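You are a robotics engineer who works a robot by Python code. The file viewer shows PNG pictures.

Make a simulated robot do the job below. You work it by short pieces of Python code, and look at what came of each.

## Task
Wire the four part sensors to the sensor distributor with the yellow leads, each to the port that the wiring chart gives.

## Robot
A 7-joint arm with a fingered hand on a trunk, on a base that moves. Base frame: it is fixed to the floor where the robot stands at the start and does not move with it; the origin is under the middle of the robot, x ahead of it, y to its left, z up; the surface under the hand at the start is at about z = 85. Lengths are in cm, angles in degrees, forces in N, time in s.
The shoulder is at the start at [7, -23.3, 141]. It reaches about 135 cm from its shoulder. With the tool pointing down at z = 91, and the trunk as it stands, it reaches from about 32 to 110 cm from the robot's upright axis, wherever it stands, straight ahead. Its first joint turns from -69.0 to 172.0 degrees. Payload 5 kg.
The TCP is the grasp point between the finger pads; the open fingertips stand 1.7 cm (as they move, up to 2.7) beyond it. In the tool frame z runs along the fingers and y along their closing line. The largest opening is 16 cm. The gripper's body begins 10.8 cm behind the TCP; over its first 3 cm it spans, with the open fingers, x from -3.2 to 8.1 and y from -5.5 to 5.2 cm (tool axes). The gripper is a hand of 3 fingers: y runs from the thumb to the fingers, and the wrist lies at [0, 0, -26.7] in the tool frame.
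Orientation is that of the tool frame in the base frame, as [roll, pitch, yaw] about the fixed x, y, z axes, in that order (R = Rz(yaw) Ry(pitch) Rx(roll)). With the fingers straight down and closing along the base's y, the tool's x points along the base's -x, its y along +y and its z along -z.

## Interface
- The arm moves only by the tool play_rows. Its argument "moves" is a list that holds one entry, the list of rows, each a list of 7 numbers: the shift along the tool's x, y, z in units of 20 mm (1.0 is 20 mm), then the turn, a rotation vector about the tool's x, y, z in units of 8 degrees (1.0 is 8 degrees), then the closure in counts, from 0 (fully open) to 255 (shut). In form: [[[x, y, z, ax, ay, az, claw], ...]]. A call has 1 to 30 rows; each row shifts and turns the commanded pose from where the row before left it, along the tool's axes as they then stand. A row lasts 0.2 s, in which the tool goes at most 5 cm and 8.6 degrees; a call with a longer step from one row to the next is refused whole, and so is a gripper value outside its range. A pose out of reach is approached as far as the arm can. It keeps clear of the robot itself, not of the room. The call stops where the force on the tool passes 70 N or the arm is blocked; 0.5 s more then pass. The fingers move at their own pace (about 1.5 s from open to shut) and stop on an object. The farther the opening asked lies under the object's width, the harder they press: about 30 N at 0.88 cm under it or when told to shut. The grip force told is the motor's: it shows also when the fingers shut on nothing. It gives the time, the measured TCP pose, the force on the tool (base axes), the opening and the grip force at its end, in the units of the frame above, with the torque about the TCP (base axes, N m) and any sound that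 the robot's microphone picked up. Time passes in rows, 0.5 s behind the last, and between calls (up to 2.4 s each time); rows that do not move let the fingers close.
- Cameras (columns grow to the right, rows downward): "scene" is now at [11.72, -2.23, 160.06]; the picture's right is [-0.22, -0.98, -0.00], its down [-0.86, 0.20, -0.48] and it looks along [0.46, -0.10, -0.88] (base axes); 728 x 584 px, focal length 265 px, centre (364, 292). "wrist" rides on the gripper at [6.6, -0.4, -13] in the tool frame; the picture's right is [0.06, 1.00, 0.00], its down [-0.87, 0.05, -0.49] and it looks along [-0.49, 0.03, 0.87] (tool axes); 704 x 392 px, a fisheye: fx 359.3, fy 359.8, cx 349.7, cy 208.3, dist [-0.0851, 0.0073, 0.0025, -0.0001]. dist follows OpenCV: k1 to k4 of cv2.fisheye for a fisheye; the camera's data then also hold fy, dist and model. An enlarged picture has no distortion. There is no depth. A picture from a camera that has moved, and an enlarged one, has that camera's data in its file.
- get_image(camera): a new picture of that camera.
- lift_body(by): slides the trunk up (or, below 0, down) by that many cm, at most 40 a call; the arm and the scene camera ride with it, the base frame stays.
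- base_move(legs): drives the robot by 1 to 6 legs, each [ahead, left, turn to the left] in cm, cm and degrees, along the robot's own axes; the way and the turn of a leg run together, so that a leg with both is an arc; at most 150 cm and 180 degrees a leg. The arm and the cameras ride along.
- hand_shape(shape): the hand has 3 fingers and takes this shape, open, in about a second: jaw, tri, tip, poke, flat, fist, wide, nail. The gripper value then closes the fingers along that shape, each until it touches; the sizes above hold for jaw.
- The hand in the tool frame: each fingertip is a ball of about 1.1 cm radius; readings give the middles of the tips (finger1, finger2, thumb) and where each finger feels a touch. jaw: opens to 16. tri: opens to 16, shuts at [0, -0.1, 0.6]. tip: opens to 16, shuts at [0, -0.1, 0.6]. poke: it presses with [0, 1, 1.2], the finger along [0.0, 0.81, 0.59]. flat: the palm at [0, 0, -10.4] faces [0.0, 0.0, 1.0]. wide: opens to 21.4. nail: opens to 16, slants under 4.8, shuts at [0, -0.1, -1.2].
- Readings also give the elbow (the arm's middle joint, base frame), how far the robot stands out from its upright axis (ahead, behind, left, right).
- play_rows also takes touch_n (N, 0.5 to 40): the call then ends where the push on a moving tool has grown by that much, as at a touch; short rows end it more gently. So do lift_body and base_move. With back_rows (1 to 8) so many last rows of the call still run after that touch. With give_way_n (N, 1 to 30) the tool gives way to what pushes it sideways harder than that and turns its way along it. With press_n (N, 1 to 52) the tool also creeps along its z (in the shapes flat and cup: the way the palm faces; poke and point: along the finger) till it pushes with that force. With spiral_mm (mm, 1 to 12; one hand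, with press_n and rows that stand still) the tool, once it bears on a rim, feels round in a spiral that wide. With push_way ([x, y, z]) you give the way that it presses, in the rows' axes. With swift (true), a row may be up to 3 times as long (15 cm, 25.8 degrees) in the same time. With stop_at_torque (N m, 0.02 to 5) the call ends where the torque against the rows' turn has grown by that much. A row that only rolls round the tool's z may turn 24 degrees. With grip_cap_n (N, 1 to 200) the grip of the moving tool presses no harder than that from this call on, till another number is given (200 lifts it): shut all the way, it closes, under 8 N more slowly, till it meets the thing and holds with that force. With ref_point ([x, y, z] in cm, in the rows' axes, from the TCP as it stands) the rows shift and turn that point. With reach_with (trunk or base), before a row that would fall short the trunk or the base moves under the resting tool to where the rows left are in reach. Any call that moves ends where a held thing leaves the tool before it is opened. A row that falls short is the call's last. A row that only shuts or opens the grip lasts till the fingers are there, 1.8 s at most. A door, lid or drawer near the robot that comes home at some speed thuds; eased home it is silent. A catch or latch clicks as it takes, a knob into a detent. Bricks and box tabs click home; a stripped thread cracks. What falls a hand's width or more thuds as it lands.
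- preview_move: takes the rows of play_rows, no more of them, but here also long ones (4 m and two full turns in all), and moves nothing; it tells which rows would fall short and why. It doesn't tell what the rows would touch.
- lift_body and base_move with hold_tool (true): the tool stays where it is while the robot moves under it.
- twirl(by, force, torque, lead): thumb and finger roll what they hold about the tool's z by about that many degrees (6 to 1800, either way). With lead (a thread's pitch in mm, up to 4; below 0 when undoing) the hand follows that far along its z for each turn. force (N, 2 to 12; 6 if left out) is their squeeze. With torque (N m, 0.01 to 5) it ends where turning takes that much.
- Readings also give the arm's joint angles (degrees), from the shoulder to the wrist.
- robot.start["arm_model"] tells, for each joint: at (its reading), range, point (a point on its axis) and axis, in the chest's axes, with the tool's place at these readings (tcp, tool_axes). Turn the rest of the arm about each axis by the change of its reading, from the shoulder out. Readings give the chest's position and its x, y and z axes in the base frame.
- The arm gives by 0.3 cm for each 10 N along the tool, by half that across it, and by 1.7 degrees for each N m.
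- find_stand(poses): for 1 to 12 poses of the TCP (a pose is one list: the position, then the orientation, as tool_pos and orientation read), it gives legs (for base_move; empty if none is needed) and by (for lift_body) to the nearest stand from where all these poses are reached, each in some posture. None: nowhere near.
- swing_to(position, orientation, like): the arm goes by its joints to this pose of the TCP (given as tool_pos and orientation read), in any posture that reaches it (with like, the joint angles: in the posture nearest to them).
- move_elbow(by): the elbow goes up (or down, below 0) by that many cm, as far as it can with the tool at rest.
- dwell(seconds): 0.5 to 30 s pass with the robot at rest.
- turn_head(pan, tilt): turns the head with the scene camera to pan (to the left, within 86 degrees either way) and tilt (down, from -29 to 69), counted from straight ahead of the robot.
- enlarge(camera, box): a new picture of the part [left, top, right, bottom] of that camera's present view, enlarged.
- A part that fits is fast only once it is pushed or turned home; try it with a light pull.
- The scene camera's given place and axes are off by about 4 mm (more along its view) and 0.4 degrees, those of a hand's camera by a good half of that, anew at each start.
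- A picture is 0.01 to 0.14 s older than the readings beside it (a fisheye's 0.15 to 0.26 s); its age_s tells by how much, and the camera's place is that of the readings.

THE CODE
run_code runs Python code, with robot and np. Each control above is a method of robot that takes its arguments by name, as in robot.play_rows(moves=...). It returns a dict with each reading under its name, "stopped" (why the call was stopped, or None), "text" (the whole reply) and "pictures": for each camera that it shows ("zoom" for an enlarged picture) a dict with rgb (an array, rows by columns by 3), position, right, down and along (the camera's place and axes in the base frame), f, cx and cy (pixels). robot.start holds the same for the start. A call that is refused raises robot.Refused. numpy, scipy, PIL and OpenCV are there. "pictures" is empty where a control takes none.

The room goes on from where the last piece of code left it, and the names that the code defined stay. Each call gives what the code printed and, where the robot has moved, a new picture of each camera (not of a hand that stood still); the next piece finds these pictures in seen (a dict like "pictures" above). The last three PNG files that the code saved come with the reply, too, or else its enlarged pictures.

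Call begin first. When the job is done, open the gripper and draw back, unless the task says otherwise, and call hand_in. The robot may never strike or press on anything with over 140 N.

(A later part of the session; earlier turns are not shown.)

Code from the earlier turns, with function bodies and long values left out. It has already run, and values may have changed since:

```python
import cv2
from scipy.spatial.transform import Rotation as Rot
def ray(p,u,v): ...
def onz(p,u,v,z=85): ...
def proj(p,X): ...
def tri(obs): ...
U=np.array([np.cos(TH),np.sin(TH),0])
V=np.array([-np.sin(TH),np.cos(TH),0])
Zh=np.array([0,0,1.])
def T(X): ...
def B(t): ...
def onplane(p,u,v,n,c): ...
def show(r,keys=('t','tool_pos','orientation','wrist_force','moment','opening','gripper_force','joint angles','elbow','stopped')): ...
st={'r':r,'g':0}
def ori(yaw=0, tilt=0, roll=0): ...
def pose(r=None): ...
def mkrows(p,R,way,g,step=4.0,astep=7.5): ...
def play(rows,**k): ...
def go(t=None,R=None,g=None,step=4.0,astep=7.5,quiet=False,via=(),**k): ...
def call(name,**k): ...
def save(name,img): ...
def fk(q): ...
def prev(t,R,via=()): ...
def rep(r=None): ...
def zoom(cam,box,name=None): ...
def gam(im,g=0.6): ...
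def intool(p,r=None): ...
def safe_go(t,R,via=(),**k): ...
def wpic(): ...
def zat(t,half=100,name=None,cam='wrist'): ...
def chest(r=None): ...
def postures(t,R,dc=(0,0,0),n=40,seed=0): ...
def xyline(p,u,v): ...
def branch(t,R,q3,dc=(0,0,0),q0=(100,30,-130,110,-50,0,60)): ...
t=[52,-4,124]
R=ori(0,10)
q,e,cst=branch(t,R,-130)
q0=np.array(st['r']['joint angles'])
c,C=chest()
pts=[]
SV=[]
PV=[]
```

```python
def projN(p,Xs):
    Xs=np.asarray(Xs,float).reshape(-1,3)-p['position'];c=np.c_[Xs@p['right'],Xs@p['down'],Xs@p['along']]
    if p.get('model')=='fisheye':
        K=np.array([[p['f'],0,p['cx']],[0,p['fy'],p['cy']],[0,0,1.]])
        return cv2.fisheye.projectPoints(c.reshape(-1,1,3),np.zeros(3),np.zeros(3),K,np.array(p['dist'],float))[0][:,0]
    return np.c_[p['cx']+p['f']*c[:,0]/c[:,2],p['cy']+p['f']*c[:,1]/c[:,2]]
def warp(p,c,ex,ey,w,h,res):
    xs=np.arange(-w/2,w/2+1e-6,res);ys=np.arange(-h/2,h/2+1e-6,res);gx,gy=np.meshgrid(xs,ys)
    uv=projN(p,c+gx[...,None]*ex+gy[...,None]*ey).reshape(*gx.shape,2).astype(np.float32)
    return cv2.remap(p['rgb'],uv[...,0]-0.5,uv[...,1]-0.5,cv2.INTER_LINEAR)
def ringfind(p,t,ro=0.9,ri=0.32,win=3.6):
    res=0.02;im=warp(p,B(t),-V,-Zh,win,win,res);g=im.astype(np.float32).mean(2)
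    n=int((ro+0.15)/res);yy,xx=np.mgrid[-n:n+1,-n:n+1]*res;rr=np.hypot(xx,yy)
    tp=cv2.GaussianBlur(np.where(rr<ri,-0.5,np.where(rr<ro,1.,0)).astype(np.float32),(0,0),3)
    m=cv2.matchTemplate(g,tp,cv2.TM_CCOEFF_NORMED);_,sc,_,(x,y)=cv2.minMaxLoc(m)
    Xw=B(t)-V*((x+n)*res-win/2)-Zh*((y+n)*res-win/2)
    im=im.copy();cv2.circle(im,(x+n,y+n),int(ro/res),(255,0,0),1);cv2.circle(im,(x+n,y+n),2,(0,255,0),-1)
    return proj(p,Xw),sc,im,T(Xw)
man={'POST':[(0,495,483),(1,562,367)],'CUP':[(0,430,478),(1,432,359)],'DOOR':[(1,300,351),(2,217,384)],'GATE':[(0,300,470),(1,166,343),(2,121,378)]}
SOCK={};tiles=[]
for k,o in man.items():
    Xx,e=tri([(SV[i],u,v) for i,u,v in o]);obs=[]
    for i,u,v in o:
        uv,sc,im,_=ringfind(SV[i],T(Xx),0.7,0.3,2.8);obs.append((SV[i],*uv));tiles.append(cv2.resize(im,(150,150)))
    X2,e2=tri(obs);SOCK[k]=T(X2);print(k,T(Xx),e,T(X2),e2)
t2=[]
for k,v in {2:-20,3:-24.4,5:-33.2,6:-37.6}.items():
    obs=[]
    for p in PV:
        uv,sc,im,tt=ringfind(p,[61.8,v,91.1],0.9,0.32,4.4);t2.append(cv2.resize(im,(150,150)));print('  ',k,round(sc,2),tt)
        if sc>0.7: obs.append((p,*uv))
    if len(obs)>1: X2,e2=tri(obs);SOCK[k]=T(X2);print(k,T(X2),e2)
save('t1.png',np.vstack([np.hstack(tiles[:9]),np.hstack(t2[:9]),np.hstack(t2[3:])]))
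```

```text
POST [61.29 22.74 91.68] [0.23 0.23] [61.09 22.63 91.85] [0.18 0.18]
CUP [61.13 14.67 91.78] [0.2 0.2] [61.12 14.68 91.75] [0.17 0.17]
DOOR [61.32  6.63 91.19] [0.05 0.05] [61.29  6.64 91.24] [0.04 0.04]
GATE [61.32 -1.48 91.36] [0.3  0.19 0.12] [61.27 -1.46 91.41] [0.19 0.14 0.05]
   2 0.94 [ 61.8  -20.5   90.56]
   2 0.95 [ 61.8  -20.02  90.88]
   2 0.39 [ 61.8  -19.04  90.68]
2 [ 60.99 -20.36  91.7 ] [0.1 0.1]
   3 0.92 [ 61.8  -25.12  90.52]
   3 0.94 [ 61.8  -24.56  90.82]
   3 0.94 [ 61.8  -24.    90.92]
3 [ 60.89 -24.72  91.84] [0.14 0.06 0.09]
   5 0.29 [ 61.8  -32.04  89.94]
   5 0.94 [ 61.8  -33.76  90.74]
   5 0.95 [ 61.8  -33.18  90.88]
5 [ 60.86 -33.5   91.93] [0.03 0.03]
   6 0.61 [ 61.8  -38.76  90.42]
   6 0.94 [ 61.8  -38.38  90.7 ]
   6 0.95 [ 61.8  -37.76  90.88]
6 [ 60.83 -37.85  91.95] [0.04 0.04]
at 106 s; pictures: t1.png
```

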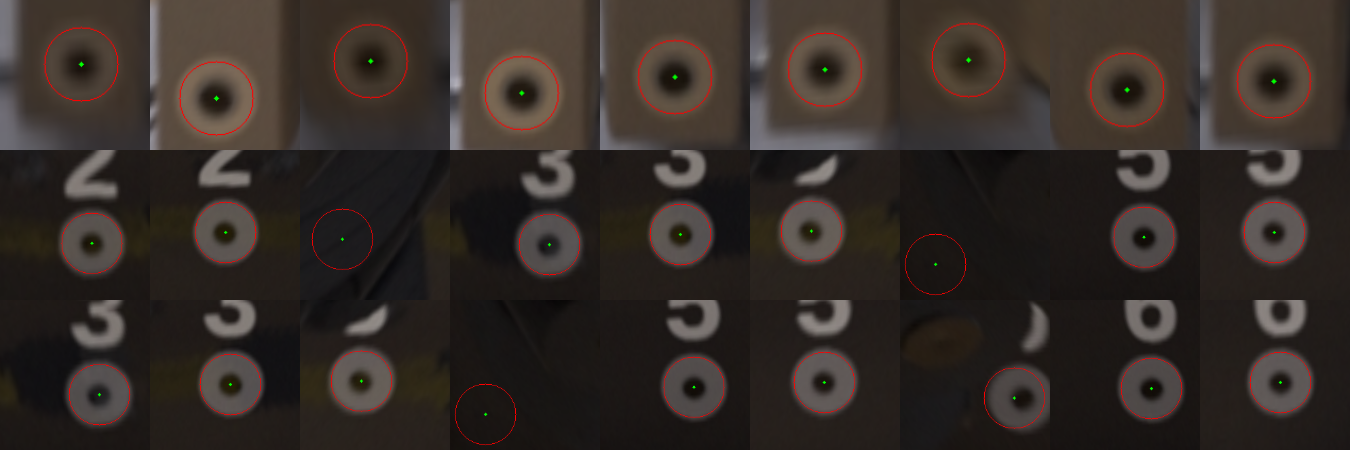

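```python
print('label corners',T(tri([(SV[1],351,457),(SV[2],283,463)])[0]),T(tri([(SV[1],216,451),(SV[2],191,457)])[0]),T(tri([(SV[1],210,496),(SV[2],199,491)])[0]),T(tri([(SV[1],195,447),(SV[2],171,456)])[0]),T(tri([(SV[1],181,493),(SV[2],176,490)])[0]))
def settle(t,R,n=3,tol=0.06,**k):
    for i in range(n):
        p,Rc=pose()
        if np.linalg.norm(p-B(t))<tol and np.degrees(Rot.from_matrix(Rc.T@R).magnitude())<0.4: break
        r=go(t,R,quiet=True,**k)
        if r['stopped']: break
    rep()
def top(p,c,w=12,h=12,res=0.0175,z=85.68,name='top.png',marks=(),g=0.8):
    # top view: up = +u (away), right = -v
    im=gam(warp(p,B([c[0],c[1],z]),-V,-U,w,h,res),g).copy()
    px=lambda u,v:(int(round((c[1]-v+w/2)/res)),int(round((c[0]-u+h/2)/res)))
    s=1 if w<=16 else (2 if w<=32 else 5)
    for u in range(int(np.ceil((c[0]-h/2)/s))*s,int(c[0]+h/2)+1,s):
        y=px(u,0)[1];cv2.putText(im,str(u),(2,y+4),0,0.4,(255,255,255),1)
        for v in range(int(np.ceil((c[1]-w/2)/s))*s,int(c[1]+w/2)+1,s): cv2.circle(im,px(u,v),1,(0,255,255),-1)
    for v in range(int(np.ceil((c[1]-w/2)/s))*s,int(c[1]+w/2)+1,s): cv2.putText(im,str(v),(px(0,v)[0]-12,12),0,0.4,(255,255,255),1)
    for m in marks: cv2.drawMarker(im,px(m[0],m[1]),(255,0,0),cv2.MARKER_CROSS,10,1)
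    if name: save(name,im)
    return im
safe_go([49,-27,101],ori(-90,0),g=200)
safe_go([49,-26,92],ori(-90,0))
call('dwell',seconds=0.5);rep()
z=zat([49,-27,85.7],80,'z.png');top(z,[49,-27],10,10,0.0145);print(z['position'],st['r']['fingertips'])
```

```text
label corners [62.61  9.97 98.64] [62.16  3.14 99.02] [ 62.69   3.33 101.48] [62.57  1.9  98.53] [ 62.87   1.89 101.29]
t 109.3 T [ 49.28 -26.99 101.13] yaw,roll,tilt [-90.4   0.    0.3] F [ 0.03 -0.85 -0.7 ] M [ 0.04 -0.01  0.01] open 3.36 gf 0.0 q [88.4, 82.6, -107.8, 100.1, -71.0, -4.3, 107.5] elb [ 10. -35. 152.]  
t 111.0 T [ 49.02 -25.9   92.04] yaw,roll,tilt [-89.8  -0.3  -0.2] F [-0.21 -1.06  0.  ] M [ 0.03  0.01 -0.01] open 3.36 gf 0.1 q [79.8, 78.9, -109.5, 96.1, -60.8, -5.1, 106.2] elb [ 13. -35. 150.]  
t 111.5 T [ 49.02 -25.9   92.06] yaw,roll,tilt [-89.8  -0.2  -0.2] F [0.59 0.14 0.2 ] M [ 0.02 -0.01 -0.02] open 3.36 gf 0.0 q [79.8, 78.9, -109.5, 96.1, -60.8, -5.1, 106.2] elb [ 13. -35. 150.]  
[ 37.61 -36.5  105.  ] [[1.47, 2.77, 0.71], [-1.51, 2.69, 0.55], [-0.02, -3.04, 0.52]]
at 112 s; pictures: scene, wrist, z.png, top.png
```

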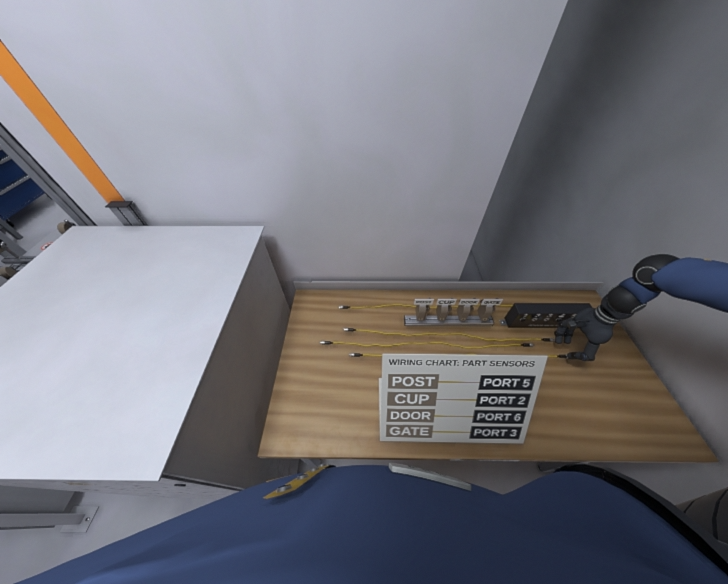

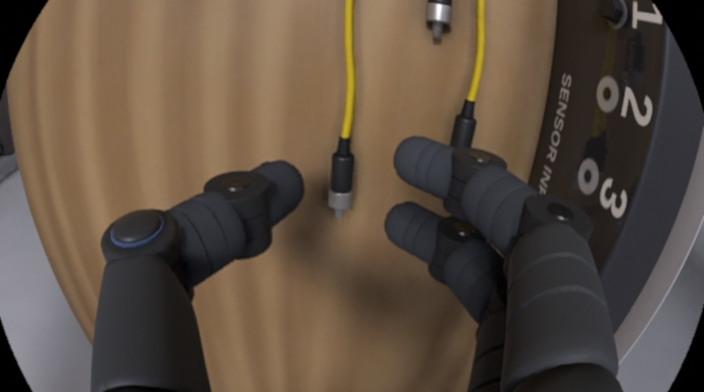

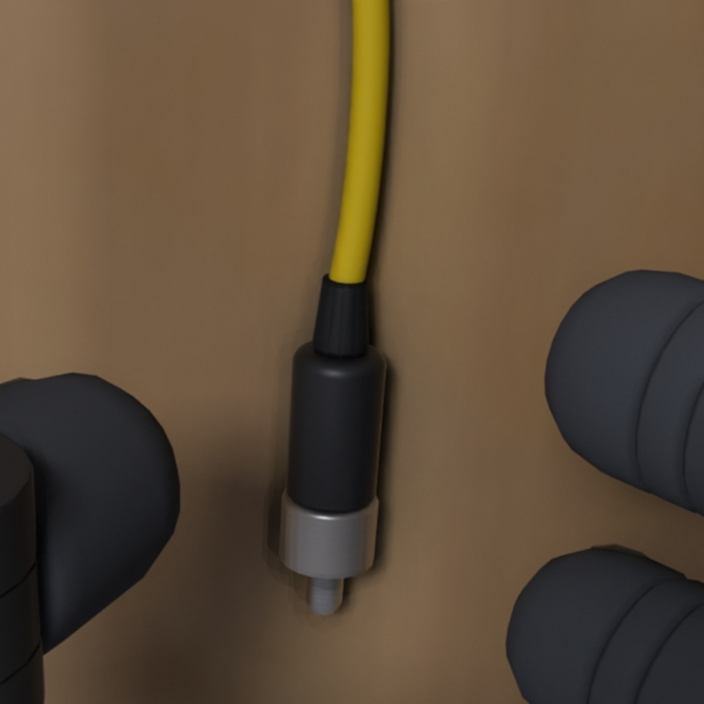

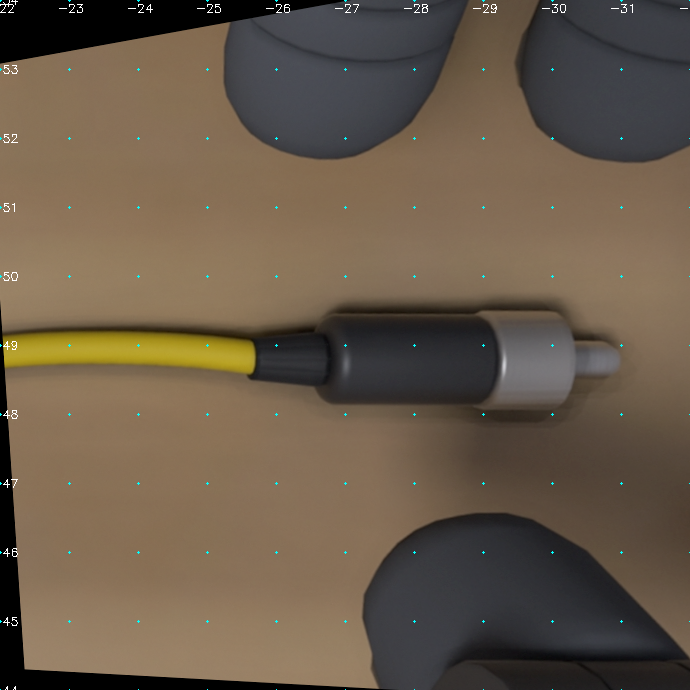

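```python
Rg=ori(-90,0)
go([48.85,-27.25,89],Rg,g=217);settle([48.85,-27.25,88.5],Rg)
r=go([48.85,-27.25,86.0],Rg,step=0.25,touch_n=3);print(r['text'])
z=zat([48.8,-27.5,85.7],90);top(z,[49,-27],10,10,0.0145)
```

```text
t 112.3 T [ 49.02 -27.34  89.16] yaw,roll,tilt [-89.7   0.2   0.2] F [-0.36  0.61  0.2 ] M [ 0.01  0.   -0.02] open 2.48 gf 0.2 q [79.2, 78.0, -112.6, 93.7, -56.7, -5.0, 104.9] elb [ 14. -34. 149.]  
t 113.9 T [ 48.82 -27.15  88.49] yaw,roll,tilt [-89.8   0.1   0.2] F [ 0.22  0.52 -0.2 ] M [-0.03  0.01  0.01] open 2.36 gf 0.0 q [78.4, 77.7, -112.5, 93.5, -56.2, -4.9, 104.9] elb [ 14. -34. 149.]  
t 116.0 T [ 48.72 -27.2   86.93] yaw,roll,tilt [-90.3   0.   -0. ] F [0.41 0.06 1.1 ] M [ 0.01 -0.02  0.02] open 2.43 gf 0.0 q [76.8, 76.9, -112.5, 92.3, -54.6, -4.8, 105.1] elb [ 15. -34. 148.] STOP stopped in row 8: the force on the tool changed by as much as was asked; the commanded pose now lies on the row's line, as far along as the tool got
t: 116.0
tool_pos: [34.68, -43.71, 86.93]
orientation: [180.0, 0.0, 67.3]
wrist_force: [0.4, -0.1, 1.1]
moment: [0.0, -0.02, 0.02]
opening: 2.43
gripper_force: 0.0
shape: jaw
fingertips: [[1.41, 2.18, 0.6], [-1.45, 2.19, 0.66], [-0.02, -2.46, 0.51]]
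touch: [-, [-1.5, 2.01, 1.89], -]
joint angles: [76.8, 76.9, -112.5, 92.3, -54.6, -4.8, 105.1]
elbow: [0.49, -37.13, 148.14]
joints allow a turn about the tool's z of: [70.0, -280.0]
trunk travel left (down, up): [-92.4, 1.6]
robot x, y, heading: [8.82, 43.14, -22.5]
stands out: [63.8, 28.0, 28.0, 86.0]
chest position: [9.0, 41.8, 153.28]
chest axes: [[0.9255, -0.3786, -0.0029], [0.3786, 0.9255, 0.0065], [0.0002, -0.0071, 1.0]]
head pan, tilt: [0.0, 50.0]
stops so far: 1
stopped in row 8: the force on the tool changed by as much as was asked; the commanded pose now lies on the row's line, as far along as the tool got
at 116 s; pictures: scene, wrist, top.png
```

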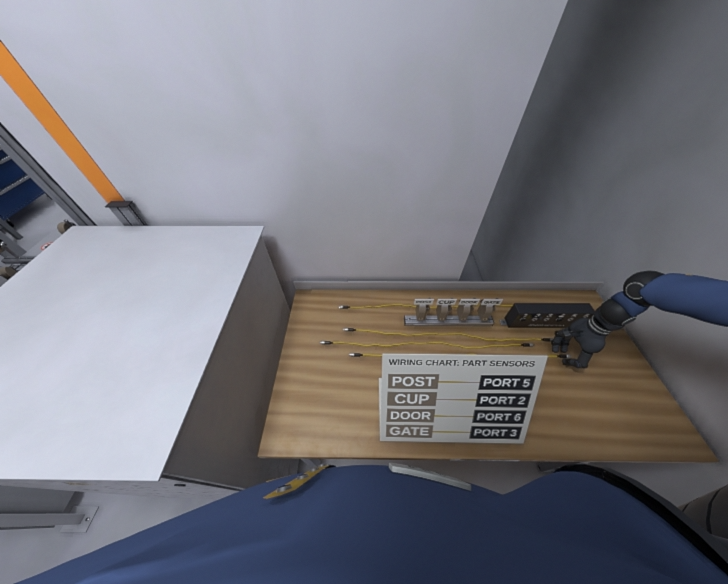

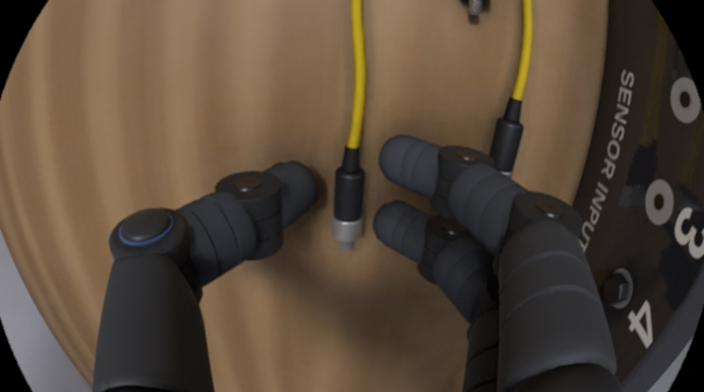

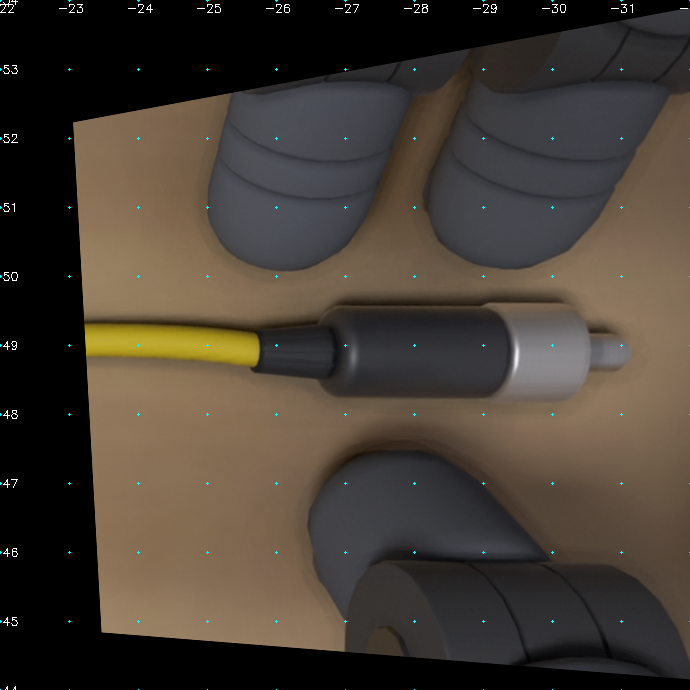

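```python
def fing(r=None):
    r=r or st['r'];print('   open',r['opening'],'gf',r['gripper_force'],'tips',r['fingertips'],'touch',[l for l in r['text'].split('\n') if l.startswith(('touch','sound','heard'))],'F',T(r['wrist_force']))
r=play([[0,0,0,0,0,0,255]]*3,grip_cap_n=12);fing()
z1=zat([48.8,-27.5,85.7],90);a=top(z1,[49,-27],10,10,0.02,name=None)
p,R=pose();r=go(T(p)+[0,0,2.5],step=0.6);fing()
z2=zat(T(pose()[0])-[0,0,1],90,'z.png');b=top(z2,[49,-27],10,10,0.02,z=T(pose()[0])[2]-1.2,name=None)
save('top.png',np.hstack([a,b]))
```

```text
open 0.38 gf 4.9 tips [[1.56, 1.1, 0.63], [-1.5, 1.12, 0.72], [-0.01, -1.45, 0.54]] touch ['touch: [[1.51, 0.38, 1.13], [-1.62, 0.32, 0.96], [-0.2, -0.69, 1.02]]'] F [-0.71  0.14  1.9 ]
t 119.5 T [ 48.75 -27.19  88.69] yaw,roll,tilt [-90.3   0.   -0. ] F [-0.06 -1.43 -1.4 ] M [-0.01  0.04 -0.01] open 0.0 gf 10.2 q [77.8, 77.9, -111.3, 93.4, -56.8, -4.9, 105.2] elb [ 14. -34. 149.] STOP stopped in row 5: the held thing left the tool; the commanded pose is now the measured one
   open 0.0 gf 10.2 tips [[1.49, 0.7, 0.66], [-1.51, 0.64, 0.65], [-0.14, -0.89, 0.49]] touch [] F [-0.06 -1.43 -1.4 ]
at 120 s; pictures: scene, wrist, z.png, top.png
```

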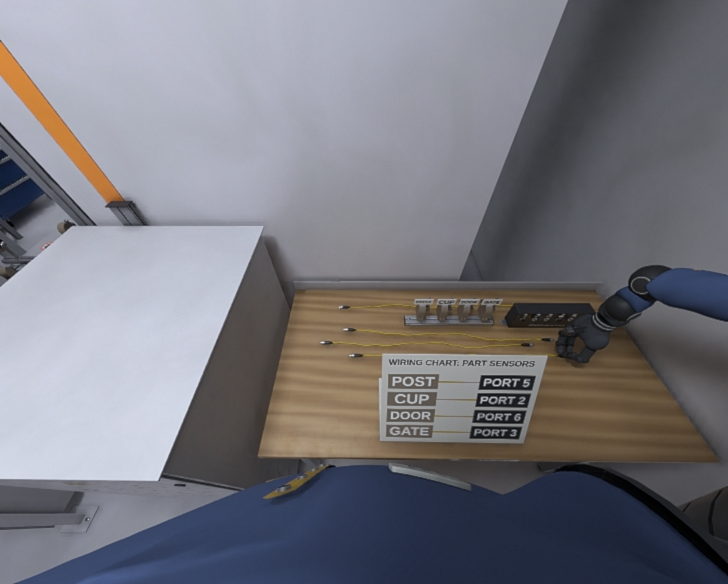

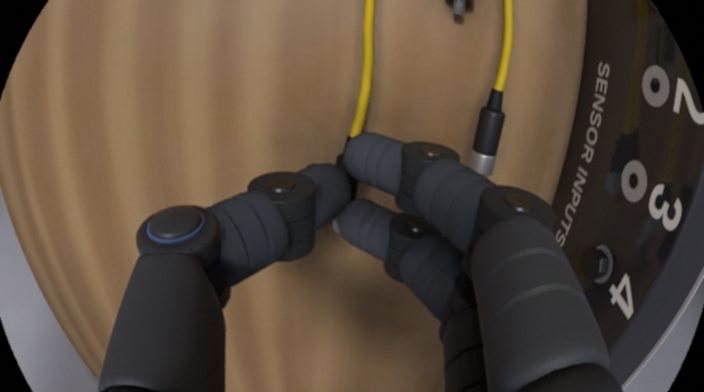

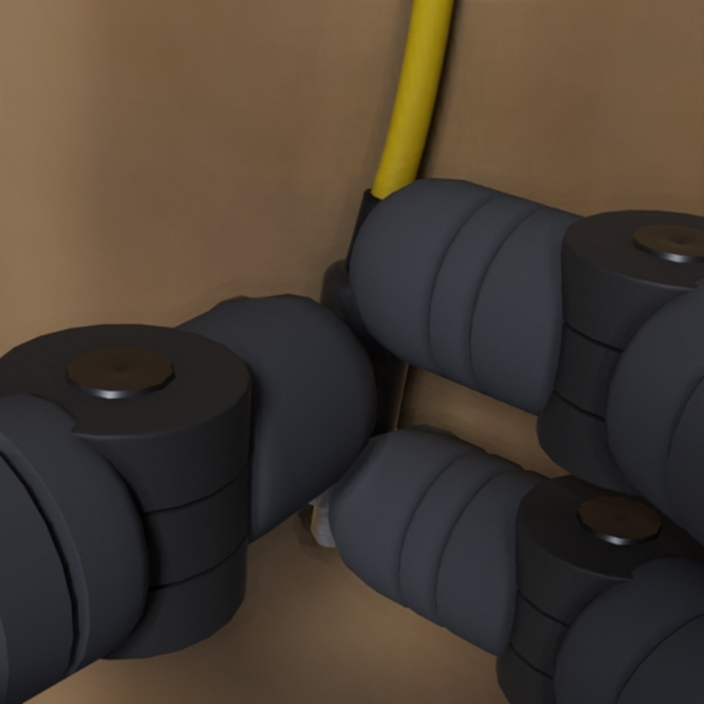

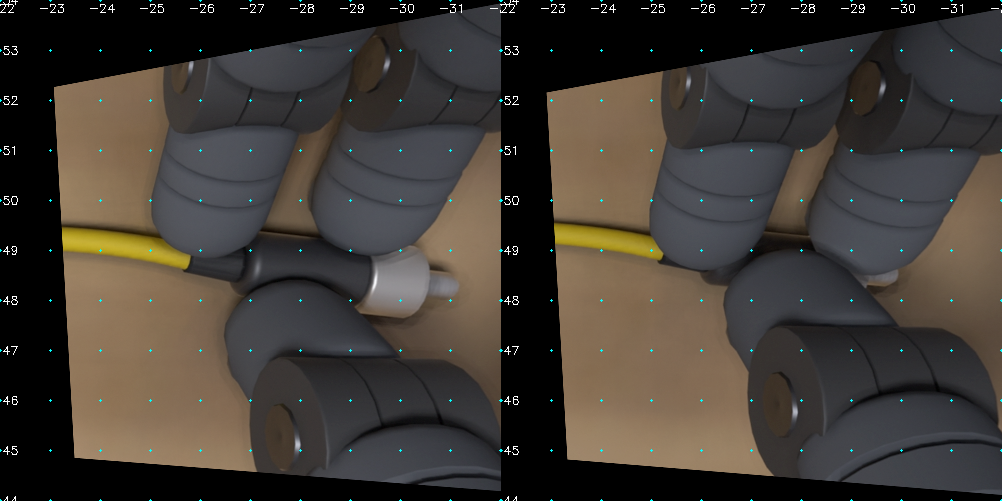

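```python
play([[0,0,0,0,0,0,217]]*2)
go([48.8,-27.2,100],Rg)
call('hand_shape',shape='nail');st['g']=0
play([[0,0,0,0,0,0,215]]);fing()
go([48.7,-27.2,89],Rg);settle([48.7,-27.2,87.5],Rg)
z=zat([48.8,-27.5,85.7],90,'z.png');top(z,[49,-27],10,10,0.0145);fing()
```

```text
t 122.1 T [ 48.99 -27.33  99.89] yaw,roll,tilt [-89.8   0.3  -0. ] F [ 0.17 -0.69  0.8 ] M [-0.02  0.01 -0.01] open 2.42 gf 0.0 q [83.9, 82.9, -104.2, 99.5, -69.8, -4.5, 105.9] elb [  9. -36. 151.]  
   open 2.62 gf 0.1 tips [[1.49, 2.37, -1.1], [-1.49, 2.29, -1.12], [0.02, -2.51, -1.28]] touch [] F [ 0.14 -0.59  1.3 ]
t 126.8 T [ 48.33 -27.16  88.83] yaw,roll,tilt [-90.3  -0.2  -0.2] F [ 0.03 -0.85 -0.4 ] M [-0.04  0.   -0.01] open 2.59 gf 0.0 q [76.2, 78.3, -109.4, 93.8, -57.5, -5.1, 105.0] elb [ 13. -34. 149.]  
t 128.7 T [ 48.82 -27.28  87.66] yaw,roll,tilt [-89.4   0.    0.3] F [-1.32  0.32 -0.3 ] M [-0.03 -0.01 -0.02] open 2.59 gf 0.1 q [75.0, 77.3, -109.4, 92.5, -56.1, -5.4, 104.1] elb [ 14. -34. 148.]  
   open 2.59 gf 0.1 tips [[1.49, 2.37, -1.1], [-1.49, 2.29, -1.12], [0.02, -2.51, -1.28]] touch [] F [-1.32  0.32 -0.3 ]
at 129 s; pictures: scene, wrist, z.png, top.png
```

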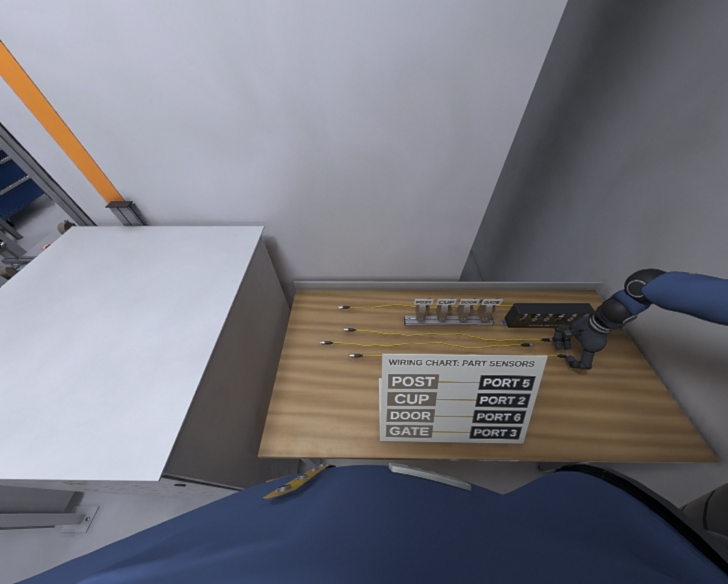

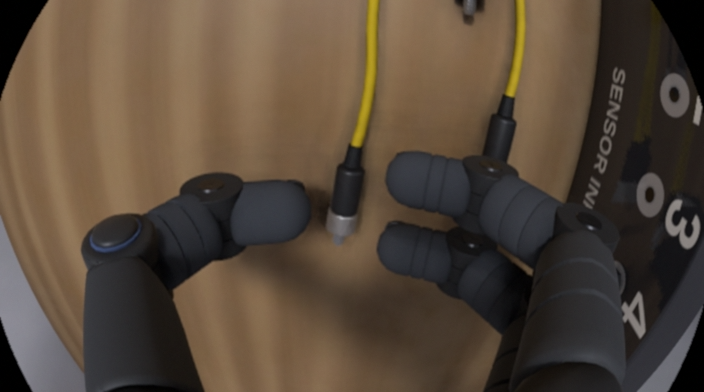

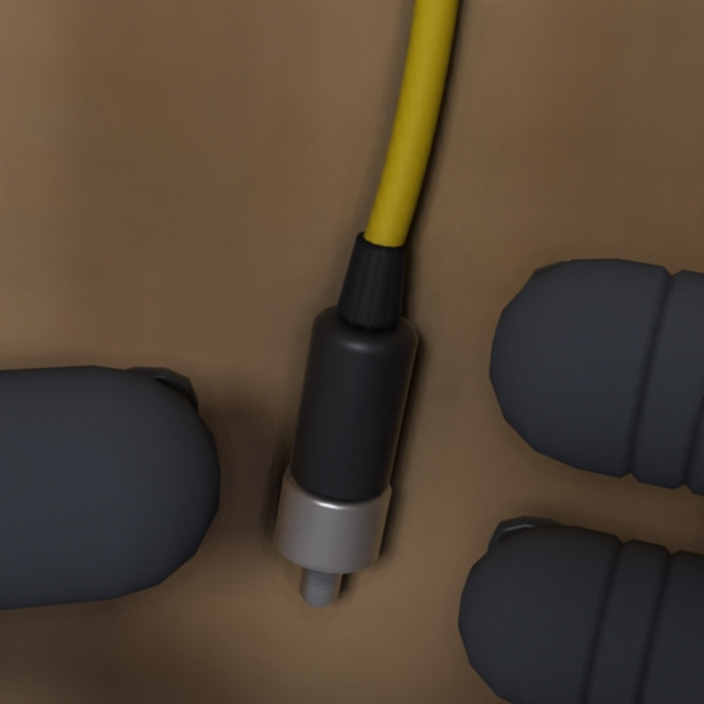

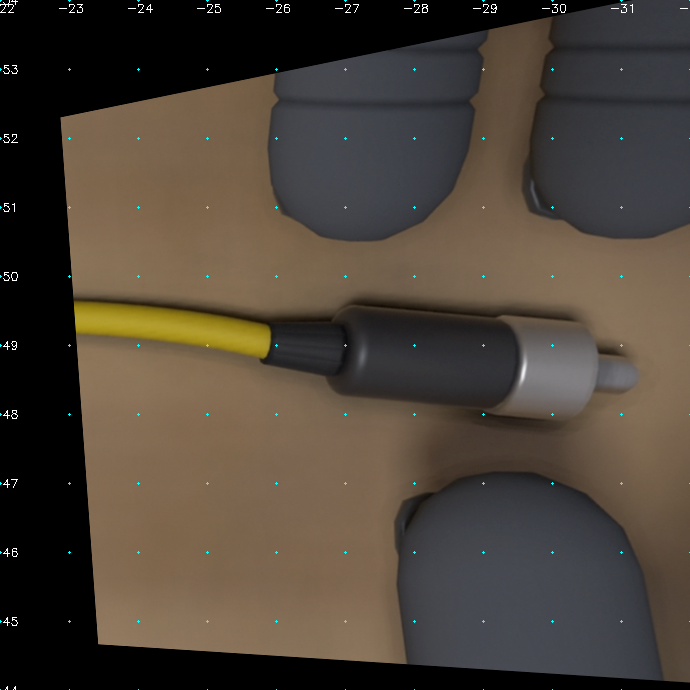

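```python
def rel(d=(0,0,0),rv=(0,0,0),g=None,step=1.0,astep=4,**k):
    # shift d (cm) and turn rv (deg), in tool axes
    d=np.array(d,float);rv=np.array(rv,float)
    rows=mkrows(np.zeros(3),np.eye(3),[(d,Rot.from_rotvec(np.radians(rv)).as_matrix())],st['g'] if g is None else g,step,astep)
    return play(rows,**k)
def relT(dt,**k):
    return rel(pose()[1].T@B(dt),**k)
rel([-0.3,0.1,1.8]);rep()
r=rel([0,0,1.5],step=0.2,touch_n=3);rep();fing()
r=play([[0,0,0,0,0,0,255]]*8,grip_cap_n=5,press_n=3);rep();fing()
z1=zat([48.8,-27.5,85.7],90);a=top(z1,[49,-27],10,10,0.02,name=None)
r=rel([0,0,-2.4],step=0.8);rep();fing()
z2=zat(T(pose()[0])+[0,0,0.7],90,'z.png');b=top(z2,[49,-27],10,10,0.02,z=T(pose()[0])[2]+0.7,name=None)
save('top.png',np.hstack([a,b]))
```

```text
t 129.5 T [ 48.79 -27.5   85.72] yaw,roll,tilt [-89.5  -0.1   0.3] F [-0.11  0.28  0.9 ] M [-0.02 -0.02  0.01] open 2.59 gf 0.1 q [74.3, 76.0, -111.0, 90.7, -53.8, -4.8, 103.8] elb [ 15. -34. 148.]  
t 131.3 T [ 49.06 -27.48  84.94] yaw,roll,tilt [-89.5  -0.    0.3] F [ 0.35 -0.07  0.1 ] M [ 0.02 -0.   -0.01] open 2.61 gf 0.2 q [73.4, 75.4, -110.9, 89.9, -53.0, -4.7, 103.6] elb [ 16. -34. 148.] STOP stopped in row 7: the force on the tool changed by as much as was asked; the commanded pose now lies on the row's line, as far along as the tool got
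   open 2.61 gf 0.2 tips [[1.56, 2.33, -1.2], [-1.49, 2.29, -1.12], [0.02, -2.51, -1.28]] touch [] F [ 0.35 -0.07  0.1 ]
t 134.3 T [ 49.02 -27.47  84.94] yaw,roll,tilt [-89.5  -0.    0.3] F [ 0.02 -0.32  3.1 ] M [-0.03 -0.02  0.03] open 0.48 gf 5.0 q [73.4, 75.4, -110.9, 89.9, -53.0, -4.8, 103.6] elb [ 16. -34. 148.]  
   open 0.48 gf 5.0 tips [[1.49, 1.15, -1.18], [-1.48, 1.22, -1.12], [-0.03, -1.72, -1.32]] touch ['touch: [[1.45, 0.44, -0.87], [-1.49, 0.48, -0.81], [-0.05, -0.84, -1.04]]'] F [ 0.02 -0.32  3.1 ]
t 135.3 T [ 48.97 -27.47  87.33] yaw,roll,tilt [-89.5  -0.    0.3] F [-0.53  0.76 -0.2 ] M [-0.01 -0.02 -0.04] open 0.44 gf 4.7 q [74.7, 76.9, -109.6, 91.7, -55.6, -5.1, 103.8] elb [ 14. -34. 148.]  
   open 0.44 gf 4.7 tips [[1.48, 1.09, -1.14], [-1.48, 1.22, -1.12], [-0.03, -1.72, -1.32]] touch ['touch: [[1.43, 0.19, -0.82], [-1.38, 0.3, -0.79], [-0.06, -0.83, -0.93]]'] F [-0.53  0.76 -0.2 ]
at 136 s; pictures: scene, wrist, z.png, top.png
```

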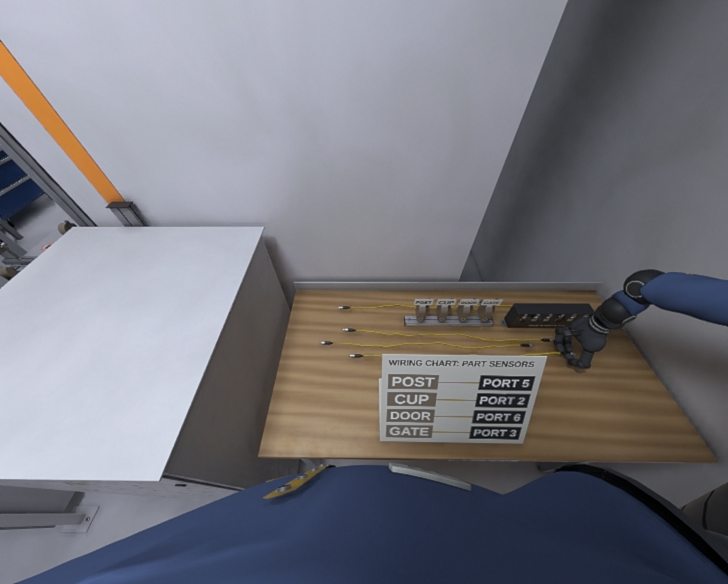

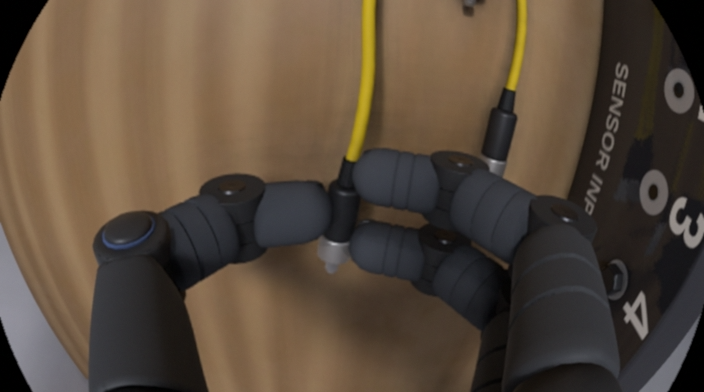

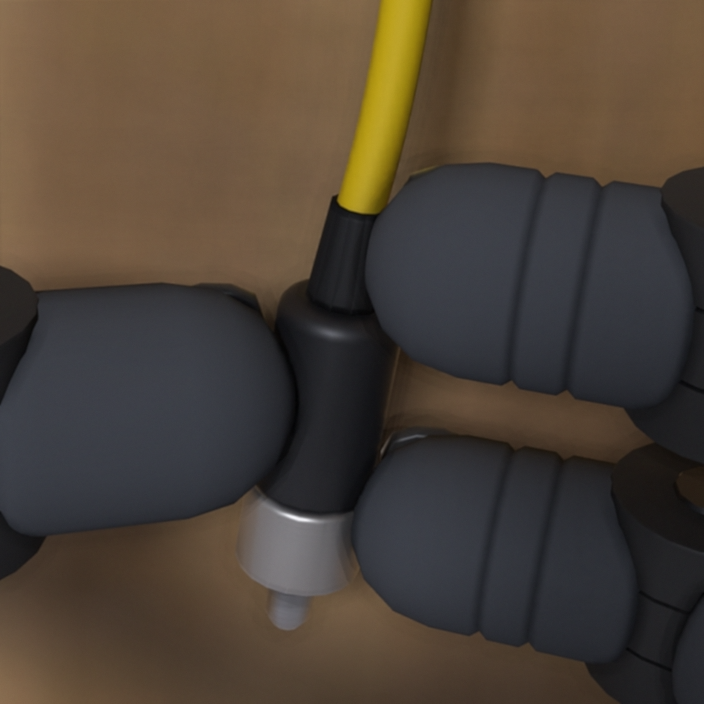

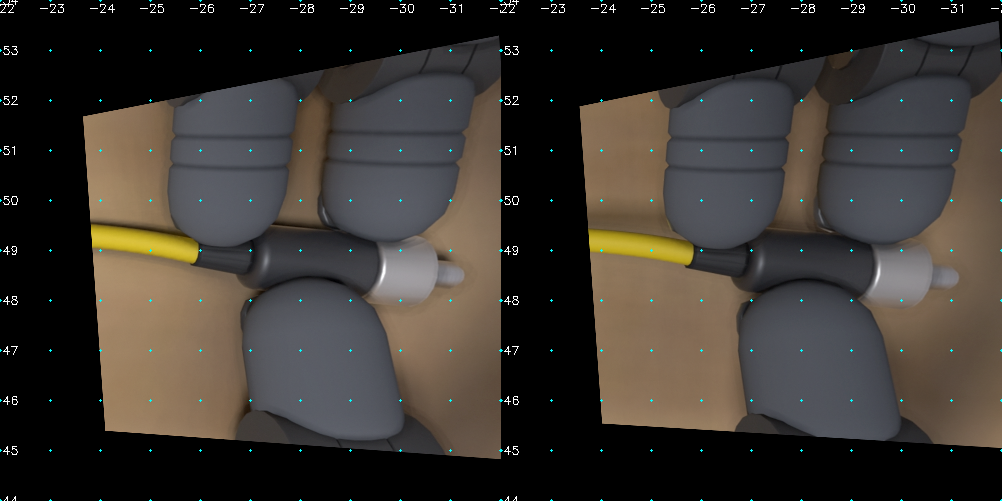

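```python
def toolview(p,zp=-0.7,w=8,h=7,res=0.02,marks=(),cx=-0.5):
    q=intool(p);im=gam(warp(q,np.array([cx,0,zp]),np.array([-1.,0,0]),np.array([0,-1.,0]),w,h,res),0.75).copy()
    px=lambda x,y:(int(round((cx-x+w/2)/res)),int(round((-y+h/2)/res)))
    for x in range(int(np.ceil(cx-w/2)),int(cx+w/2)+1):
        cv2.putText(im,str(x),(px(x,0)[0]-6,12),0,0.4,(255,255,255),1)
        for y in range(-int(h/2),int(h/2)+1): cv2.circle(im,px(x,y),1,(0,255,255),-1)
    for y in range(-int(h/2),int(h/2)+1): cv2.putText(im,str(y),(2,px(0,y)[1]+4),0,0.4,(255,255,255),1)
    for m in marks: cv2.drawMarker(im,px(m[0],m[1]),(255,0,0),cv2.MARKER_CROSS,10,1)
    return im
def zhand(name=None): return zoom('wrist',[250,130,430,310],name)
ims=[]
for cap in (10,16,24):
    r=play([[0,0,0,0,0,0,255]]*6,grip_cap_n=cap);fing();ims.append(toolview(zhand()))
    if r['stopped']: print(r['text']);break
save('top.png',np.hstack(ims))
```

```text
open 0.42 gf 9.7 tips [[1.49, 1.06, -1.26], [-1.48, 1.22, -1.12], [-0.03, -1.6, -1.39]] touch ['touch: [[1.47, 0.29, -0.76], [-1.54, 0.43, -0.9], [-0.14, -0.68, -1.01]]'] F [0.95 0.07 0.4 ]
   open 0.3 gf 15.8 tips [[1.49, 1.01, -1.21], [-1.48, 1.22, -1.12], [0.05, -1.49, -1.28]] touch ['touch: [[1.51, 0.32, -0.71], [-1.46, 0.33, -1.02], [-0.13, -0.63, -1.0]]'] F [0.46 0.19 0.1 ]
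   open 0.24 gf 24.3 tips [[1.49, 1.01, -1.21], [-1.45, 1.01, -1.15], [0.05, -1.49, -1.28]] touch ['touch: [[1.51, 0.31, -0.75], [-1.56, 0.41, -0.99], [-0.08, -0.69, -0.96]]'] F [-0.87 -0.25 -0.1 ]
at 141 s; pictures: scene, wrist, top.png
```

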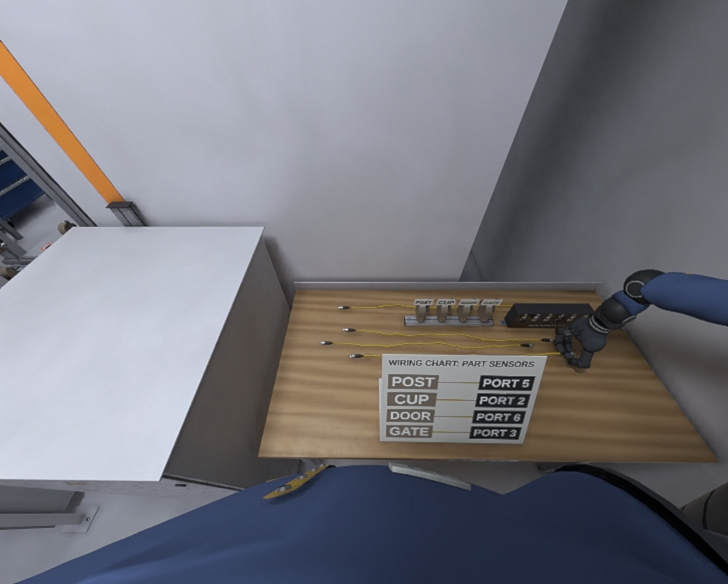

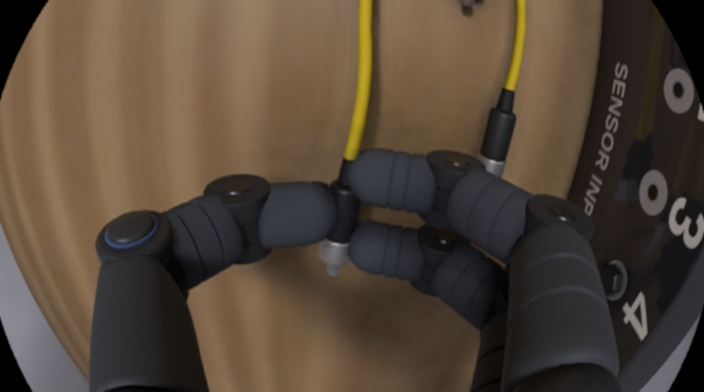

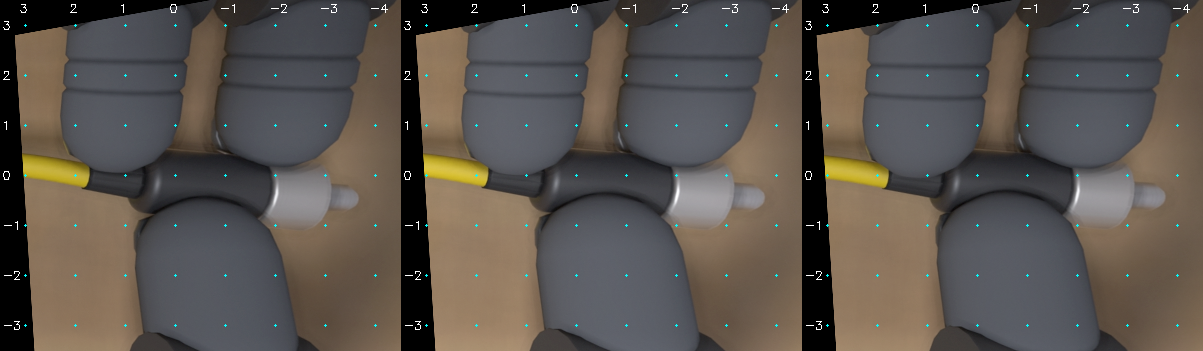

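```python
def insR(a,roll=12):
    a=np.array(a,float);a/=np.linalg.norm(a);ex=np.array([-1.,0,0]);ax=np.cross(a,ex)
    Rc=Rot.from_rotvec(ax/max(np.linalg.norm(ax),1e-9)*np.arcsin(np.linalg.norm(ax))).as_matrix()
    return ori(0,0,roll)@Rc
tipT=np.array([-3.65,-0.45,-0.8]);aT=np.array([-5.47,-0.35,-0.12])
Ri=insR(aT,12)
def tcp_for(tip,R): return np.array(tip,float)-T(R@tipT)
play([[0,0,0,0,0,0,255]]*2,grip_cap_n=20)
safe_go([42,-43,90],ori(-65,0),via=[([48,-28,90],ori(-90,0))],step=2,astep=5);fing()
safe_go([47,-37,92],ori(0,0),step=2,astep=6);fing()
safe_go(tcp_for([58,-33.5,91.7],Ri),Ri,step=1.5,astep=4);fing()
z=zoom('wrist',[240,150,440,350],'z.png');save('top.png',toolview(z))
zoom('scene',[480,270,660,410],'s.png')
```

```text
t 146.6 T [ 41.89 -42.8   89.83] yaw,roll,tilt [-65.3   0.4  -0.1] F [ 0.48 -0.12 -0.5 ] M [0.02 0.01 0.  ] open 0.19 gf 19.9 q [74.4, 86.1, -107.5, 83.7, -56.6, 2.2, 63.9] elb [  6. -36. 150.]  
   open 0.19 gf 19.9 tips [[1.49, 1.01, -1.21], [-1.45, 1.01, -1.15], [0.05, -1.49, -1.28]] touch ['touch: [[1.59, 0.24, -0.47], [-1.52, 0.45, -0.92], [-0.12, -0.76, -0.87]]'] F [ 0.48 -0.12 -0.5 ]
t 149.6 T [ 47.03 -37.08  92.13] yaw,roll,tilt [ 0.  -0.1 -0.1] F [-0.33 -0.78  0.  ] M [0.04 0.03 0.01] open 0.19 gf 20.2 q [73.8, 82.2, -103.5, 86.2, -60.2, -0.9, 4.4] elb [ 10. -35. 150.]  
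   open 0.19 gf 20.2 tips [[1.49, 1.01, -1.21], [-1.45, 1.01, -1.15], [0.05, -1.49, -1.28]] touch ['touch: [[1.54, 0.26, -0.44], [-1.53, 0.4, -0.95], [-0.15, -0.64, -0.93]]'] F [-0.33 -0.78  0.  ]
t 151.4 T [ 54.28 -33.13  90.86] yaw,roll,tilt [ 3.87 11.9  -0.61] F [-1.13 -0.14 -0.3 ] M [0.01 0.02 0.01] open 0.19 gf 20.3 q [74.4, 73.9, -103.1, 73.6, -62.8, 15.0, -2.9] elb [ 17. -33. 147.]  
   open 0.19 gf 20.3 tips [[1.49, 1.01, -1.21], [-1.45, 1.01, -1.15], [0.05, -1.49, -1.28]] touch ['touch: [[1.6, 0.21, -0.54], [-1.47, 0.34, -0.87], [-0.09, -0.71, -0.95]]'] F [-1.13 -0.14 -0.3 ]
at 151 s; pictures: scene, wrist, z.png, top.png, s.png
```

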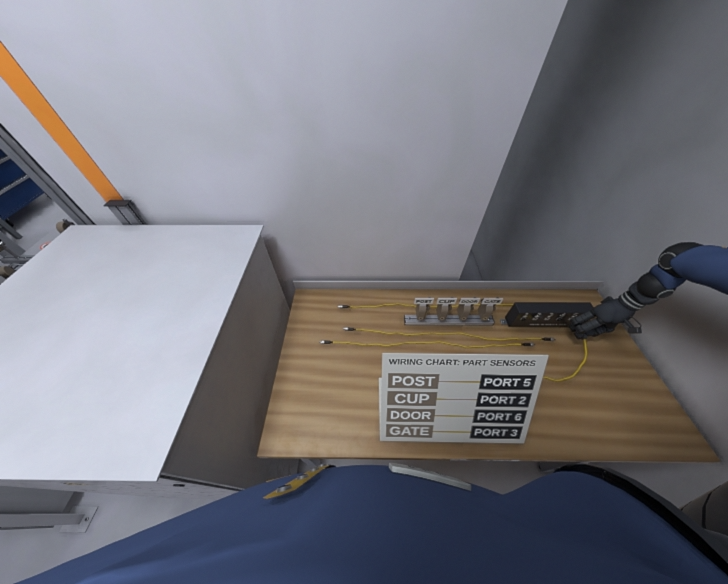

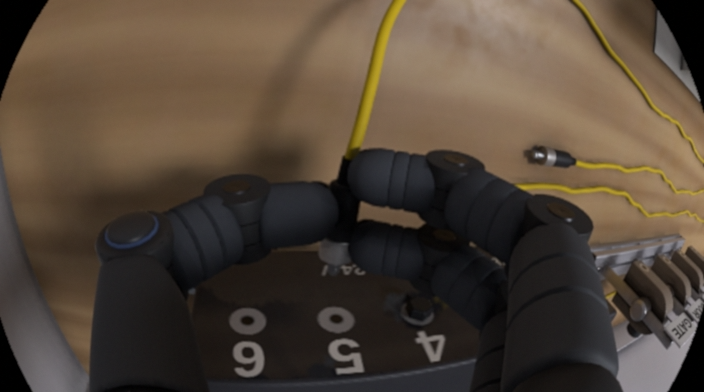

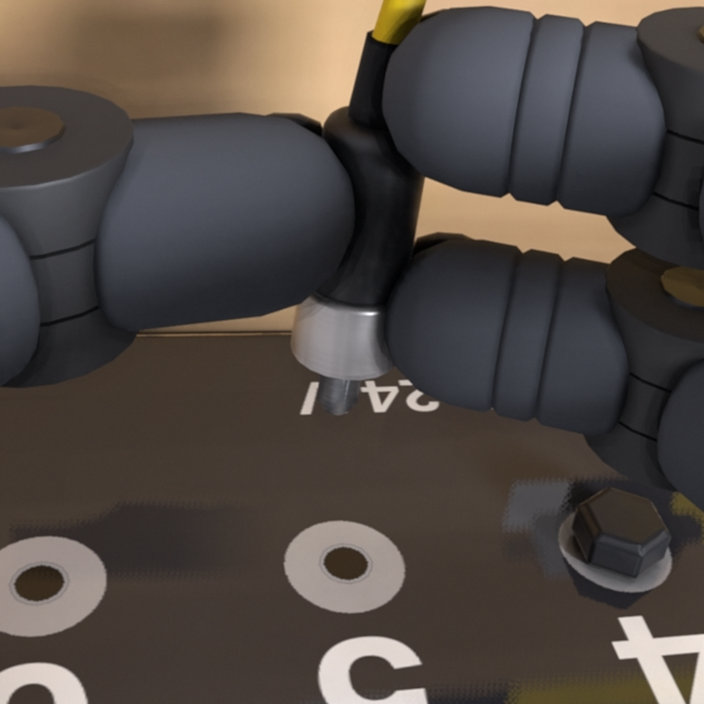

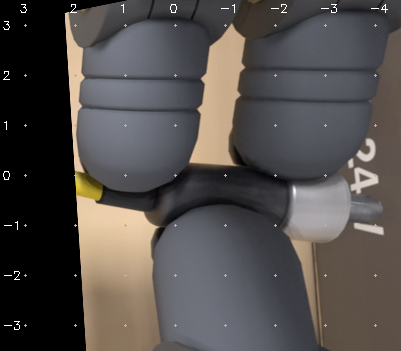

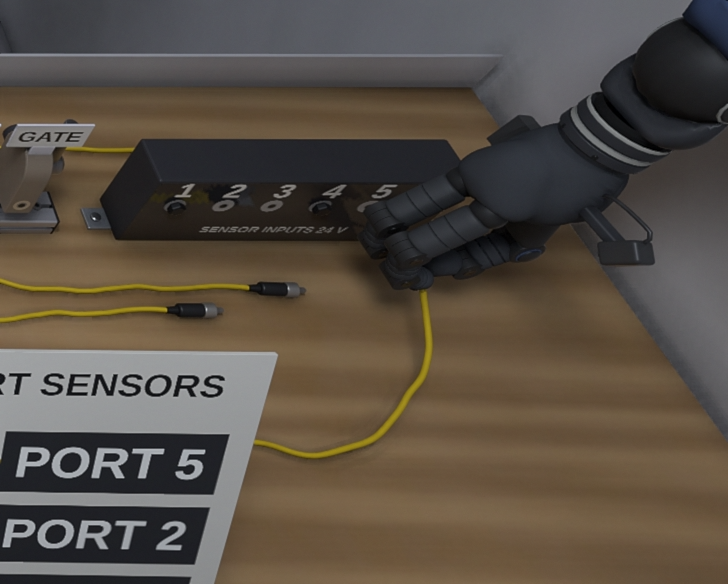

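```python
CP=np.array([6.6,-0.4,-13.])
_r=np.array([0.06,1,0]);_a=np.array([-0.49,0.031,0.871]);_a/=np.linalg.norm(_a);_r=np.array([0.063,0.998,0.0]);_r-=_a*(_r@_a);_r/=np.linalg.norm(_r)
CR=np.c_[_r,np.cross(_a,_r),_a]
def snap(box=(240,150,440,350),name=None,wait=0.6):
    if wait: call('dwell',seconds=wait)
    w=wpic();z=zoom('wrist',box,name)
    Rw=np.c_[w['right'],w['down'],w['along']];R=Rw@CR.T;P=w['position']-R@CP
    q=dict(z);q['position']=R.T@(z['position']-P)
    for k in('right','down','along'): q[k]=R.T@z[k]
    return dict(w=w,z=z,t=q,P=P,R=R)
def intool(p,r=None): return p
s=snap(name='z.png');P,R=pose();print(T(P),T(s['P']),np.degrees(Rot.from_matrix(R.T@s['R']).as_rotvec()))
save('top.png',toolview(s['t'],zp=-0.75,res=0.0125))
for k,v in {5:-33.5,6:-37.9}.items():
    uv,sc,im,tt=ringfind(s['z'],[61.0,v,91.7]);print(k,sc,tt,uv)
for u in (60.5,61,61.5):
    print(u,[T(onplane(s['z'],*uv,U,u)) for uv in[(345,564),(39,582),(284.5,563),(405,569)]])
```

```text
[ 54.32 -33.12  90.83] [ 54.56 -33.34  90.87] [ 0.02 -0.09 -0.03]
5 0.9645816683769226 [ 61.   -33.34  91.72] [342.98 563.24]
6 0.6877334713935852 [ 61.   -37.62  91.7 ] [ 41.8  581.84]
60.5 [array([ 60.5 , -33.45,  92.2 ]), array([ 60.5 , -37.63,  92.17]), array([ 60.5 , -34.31,  92.11]), array([ 60.5 , -32.61,  92.37])]
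61 [array([ 61.  , -33.31,  91.74]), array([ 61.  , -37.66,  91.7 ]), array([ 61.  , -34.21,  91.64]), array([ 61.  , -32.43,  91.91])]
61.5 [array([ 61.5 , -33.17,  91.27]), array([ 61.5 , -37.69,  91.23]), array([ 61.5 , -34.1 ,  91.17]), array([ 61.5 , -32.26,  91.45])]
at 152 s; pictures: scene, wrist, z.png, top.png
```

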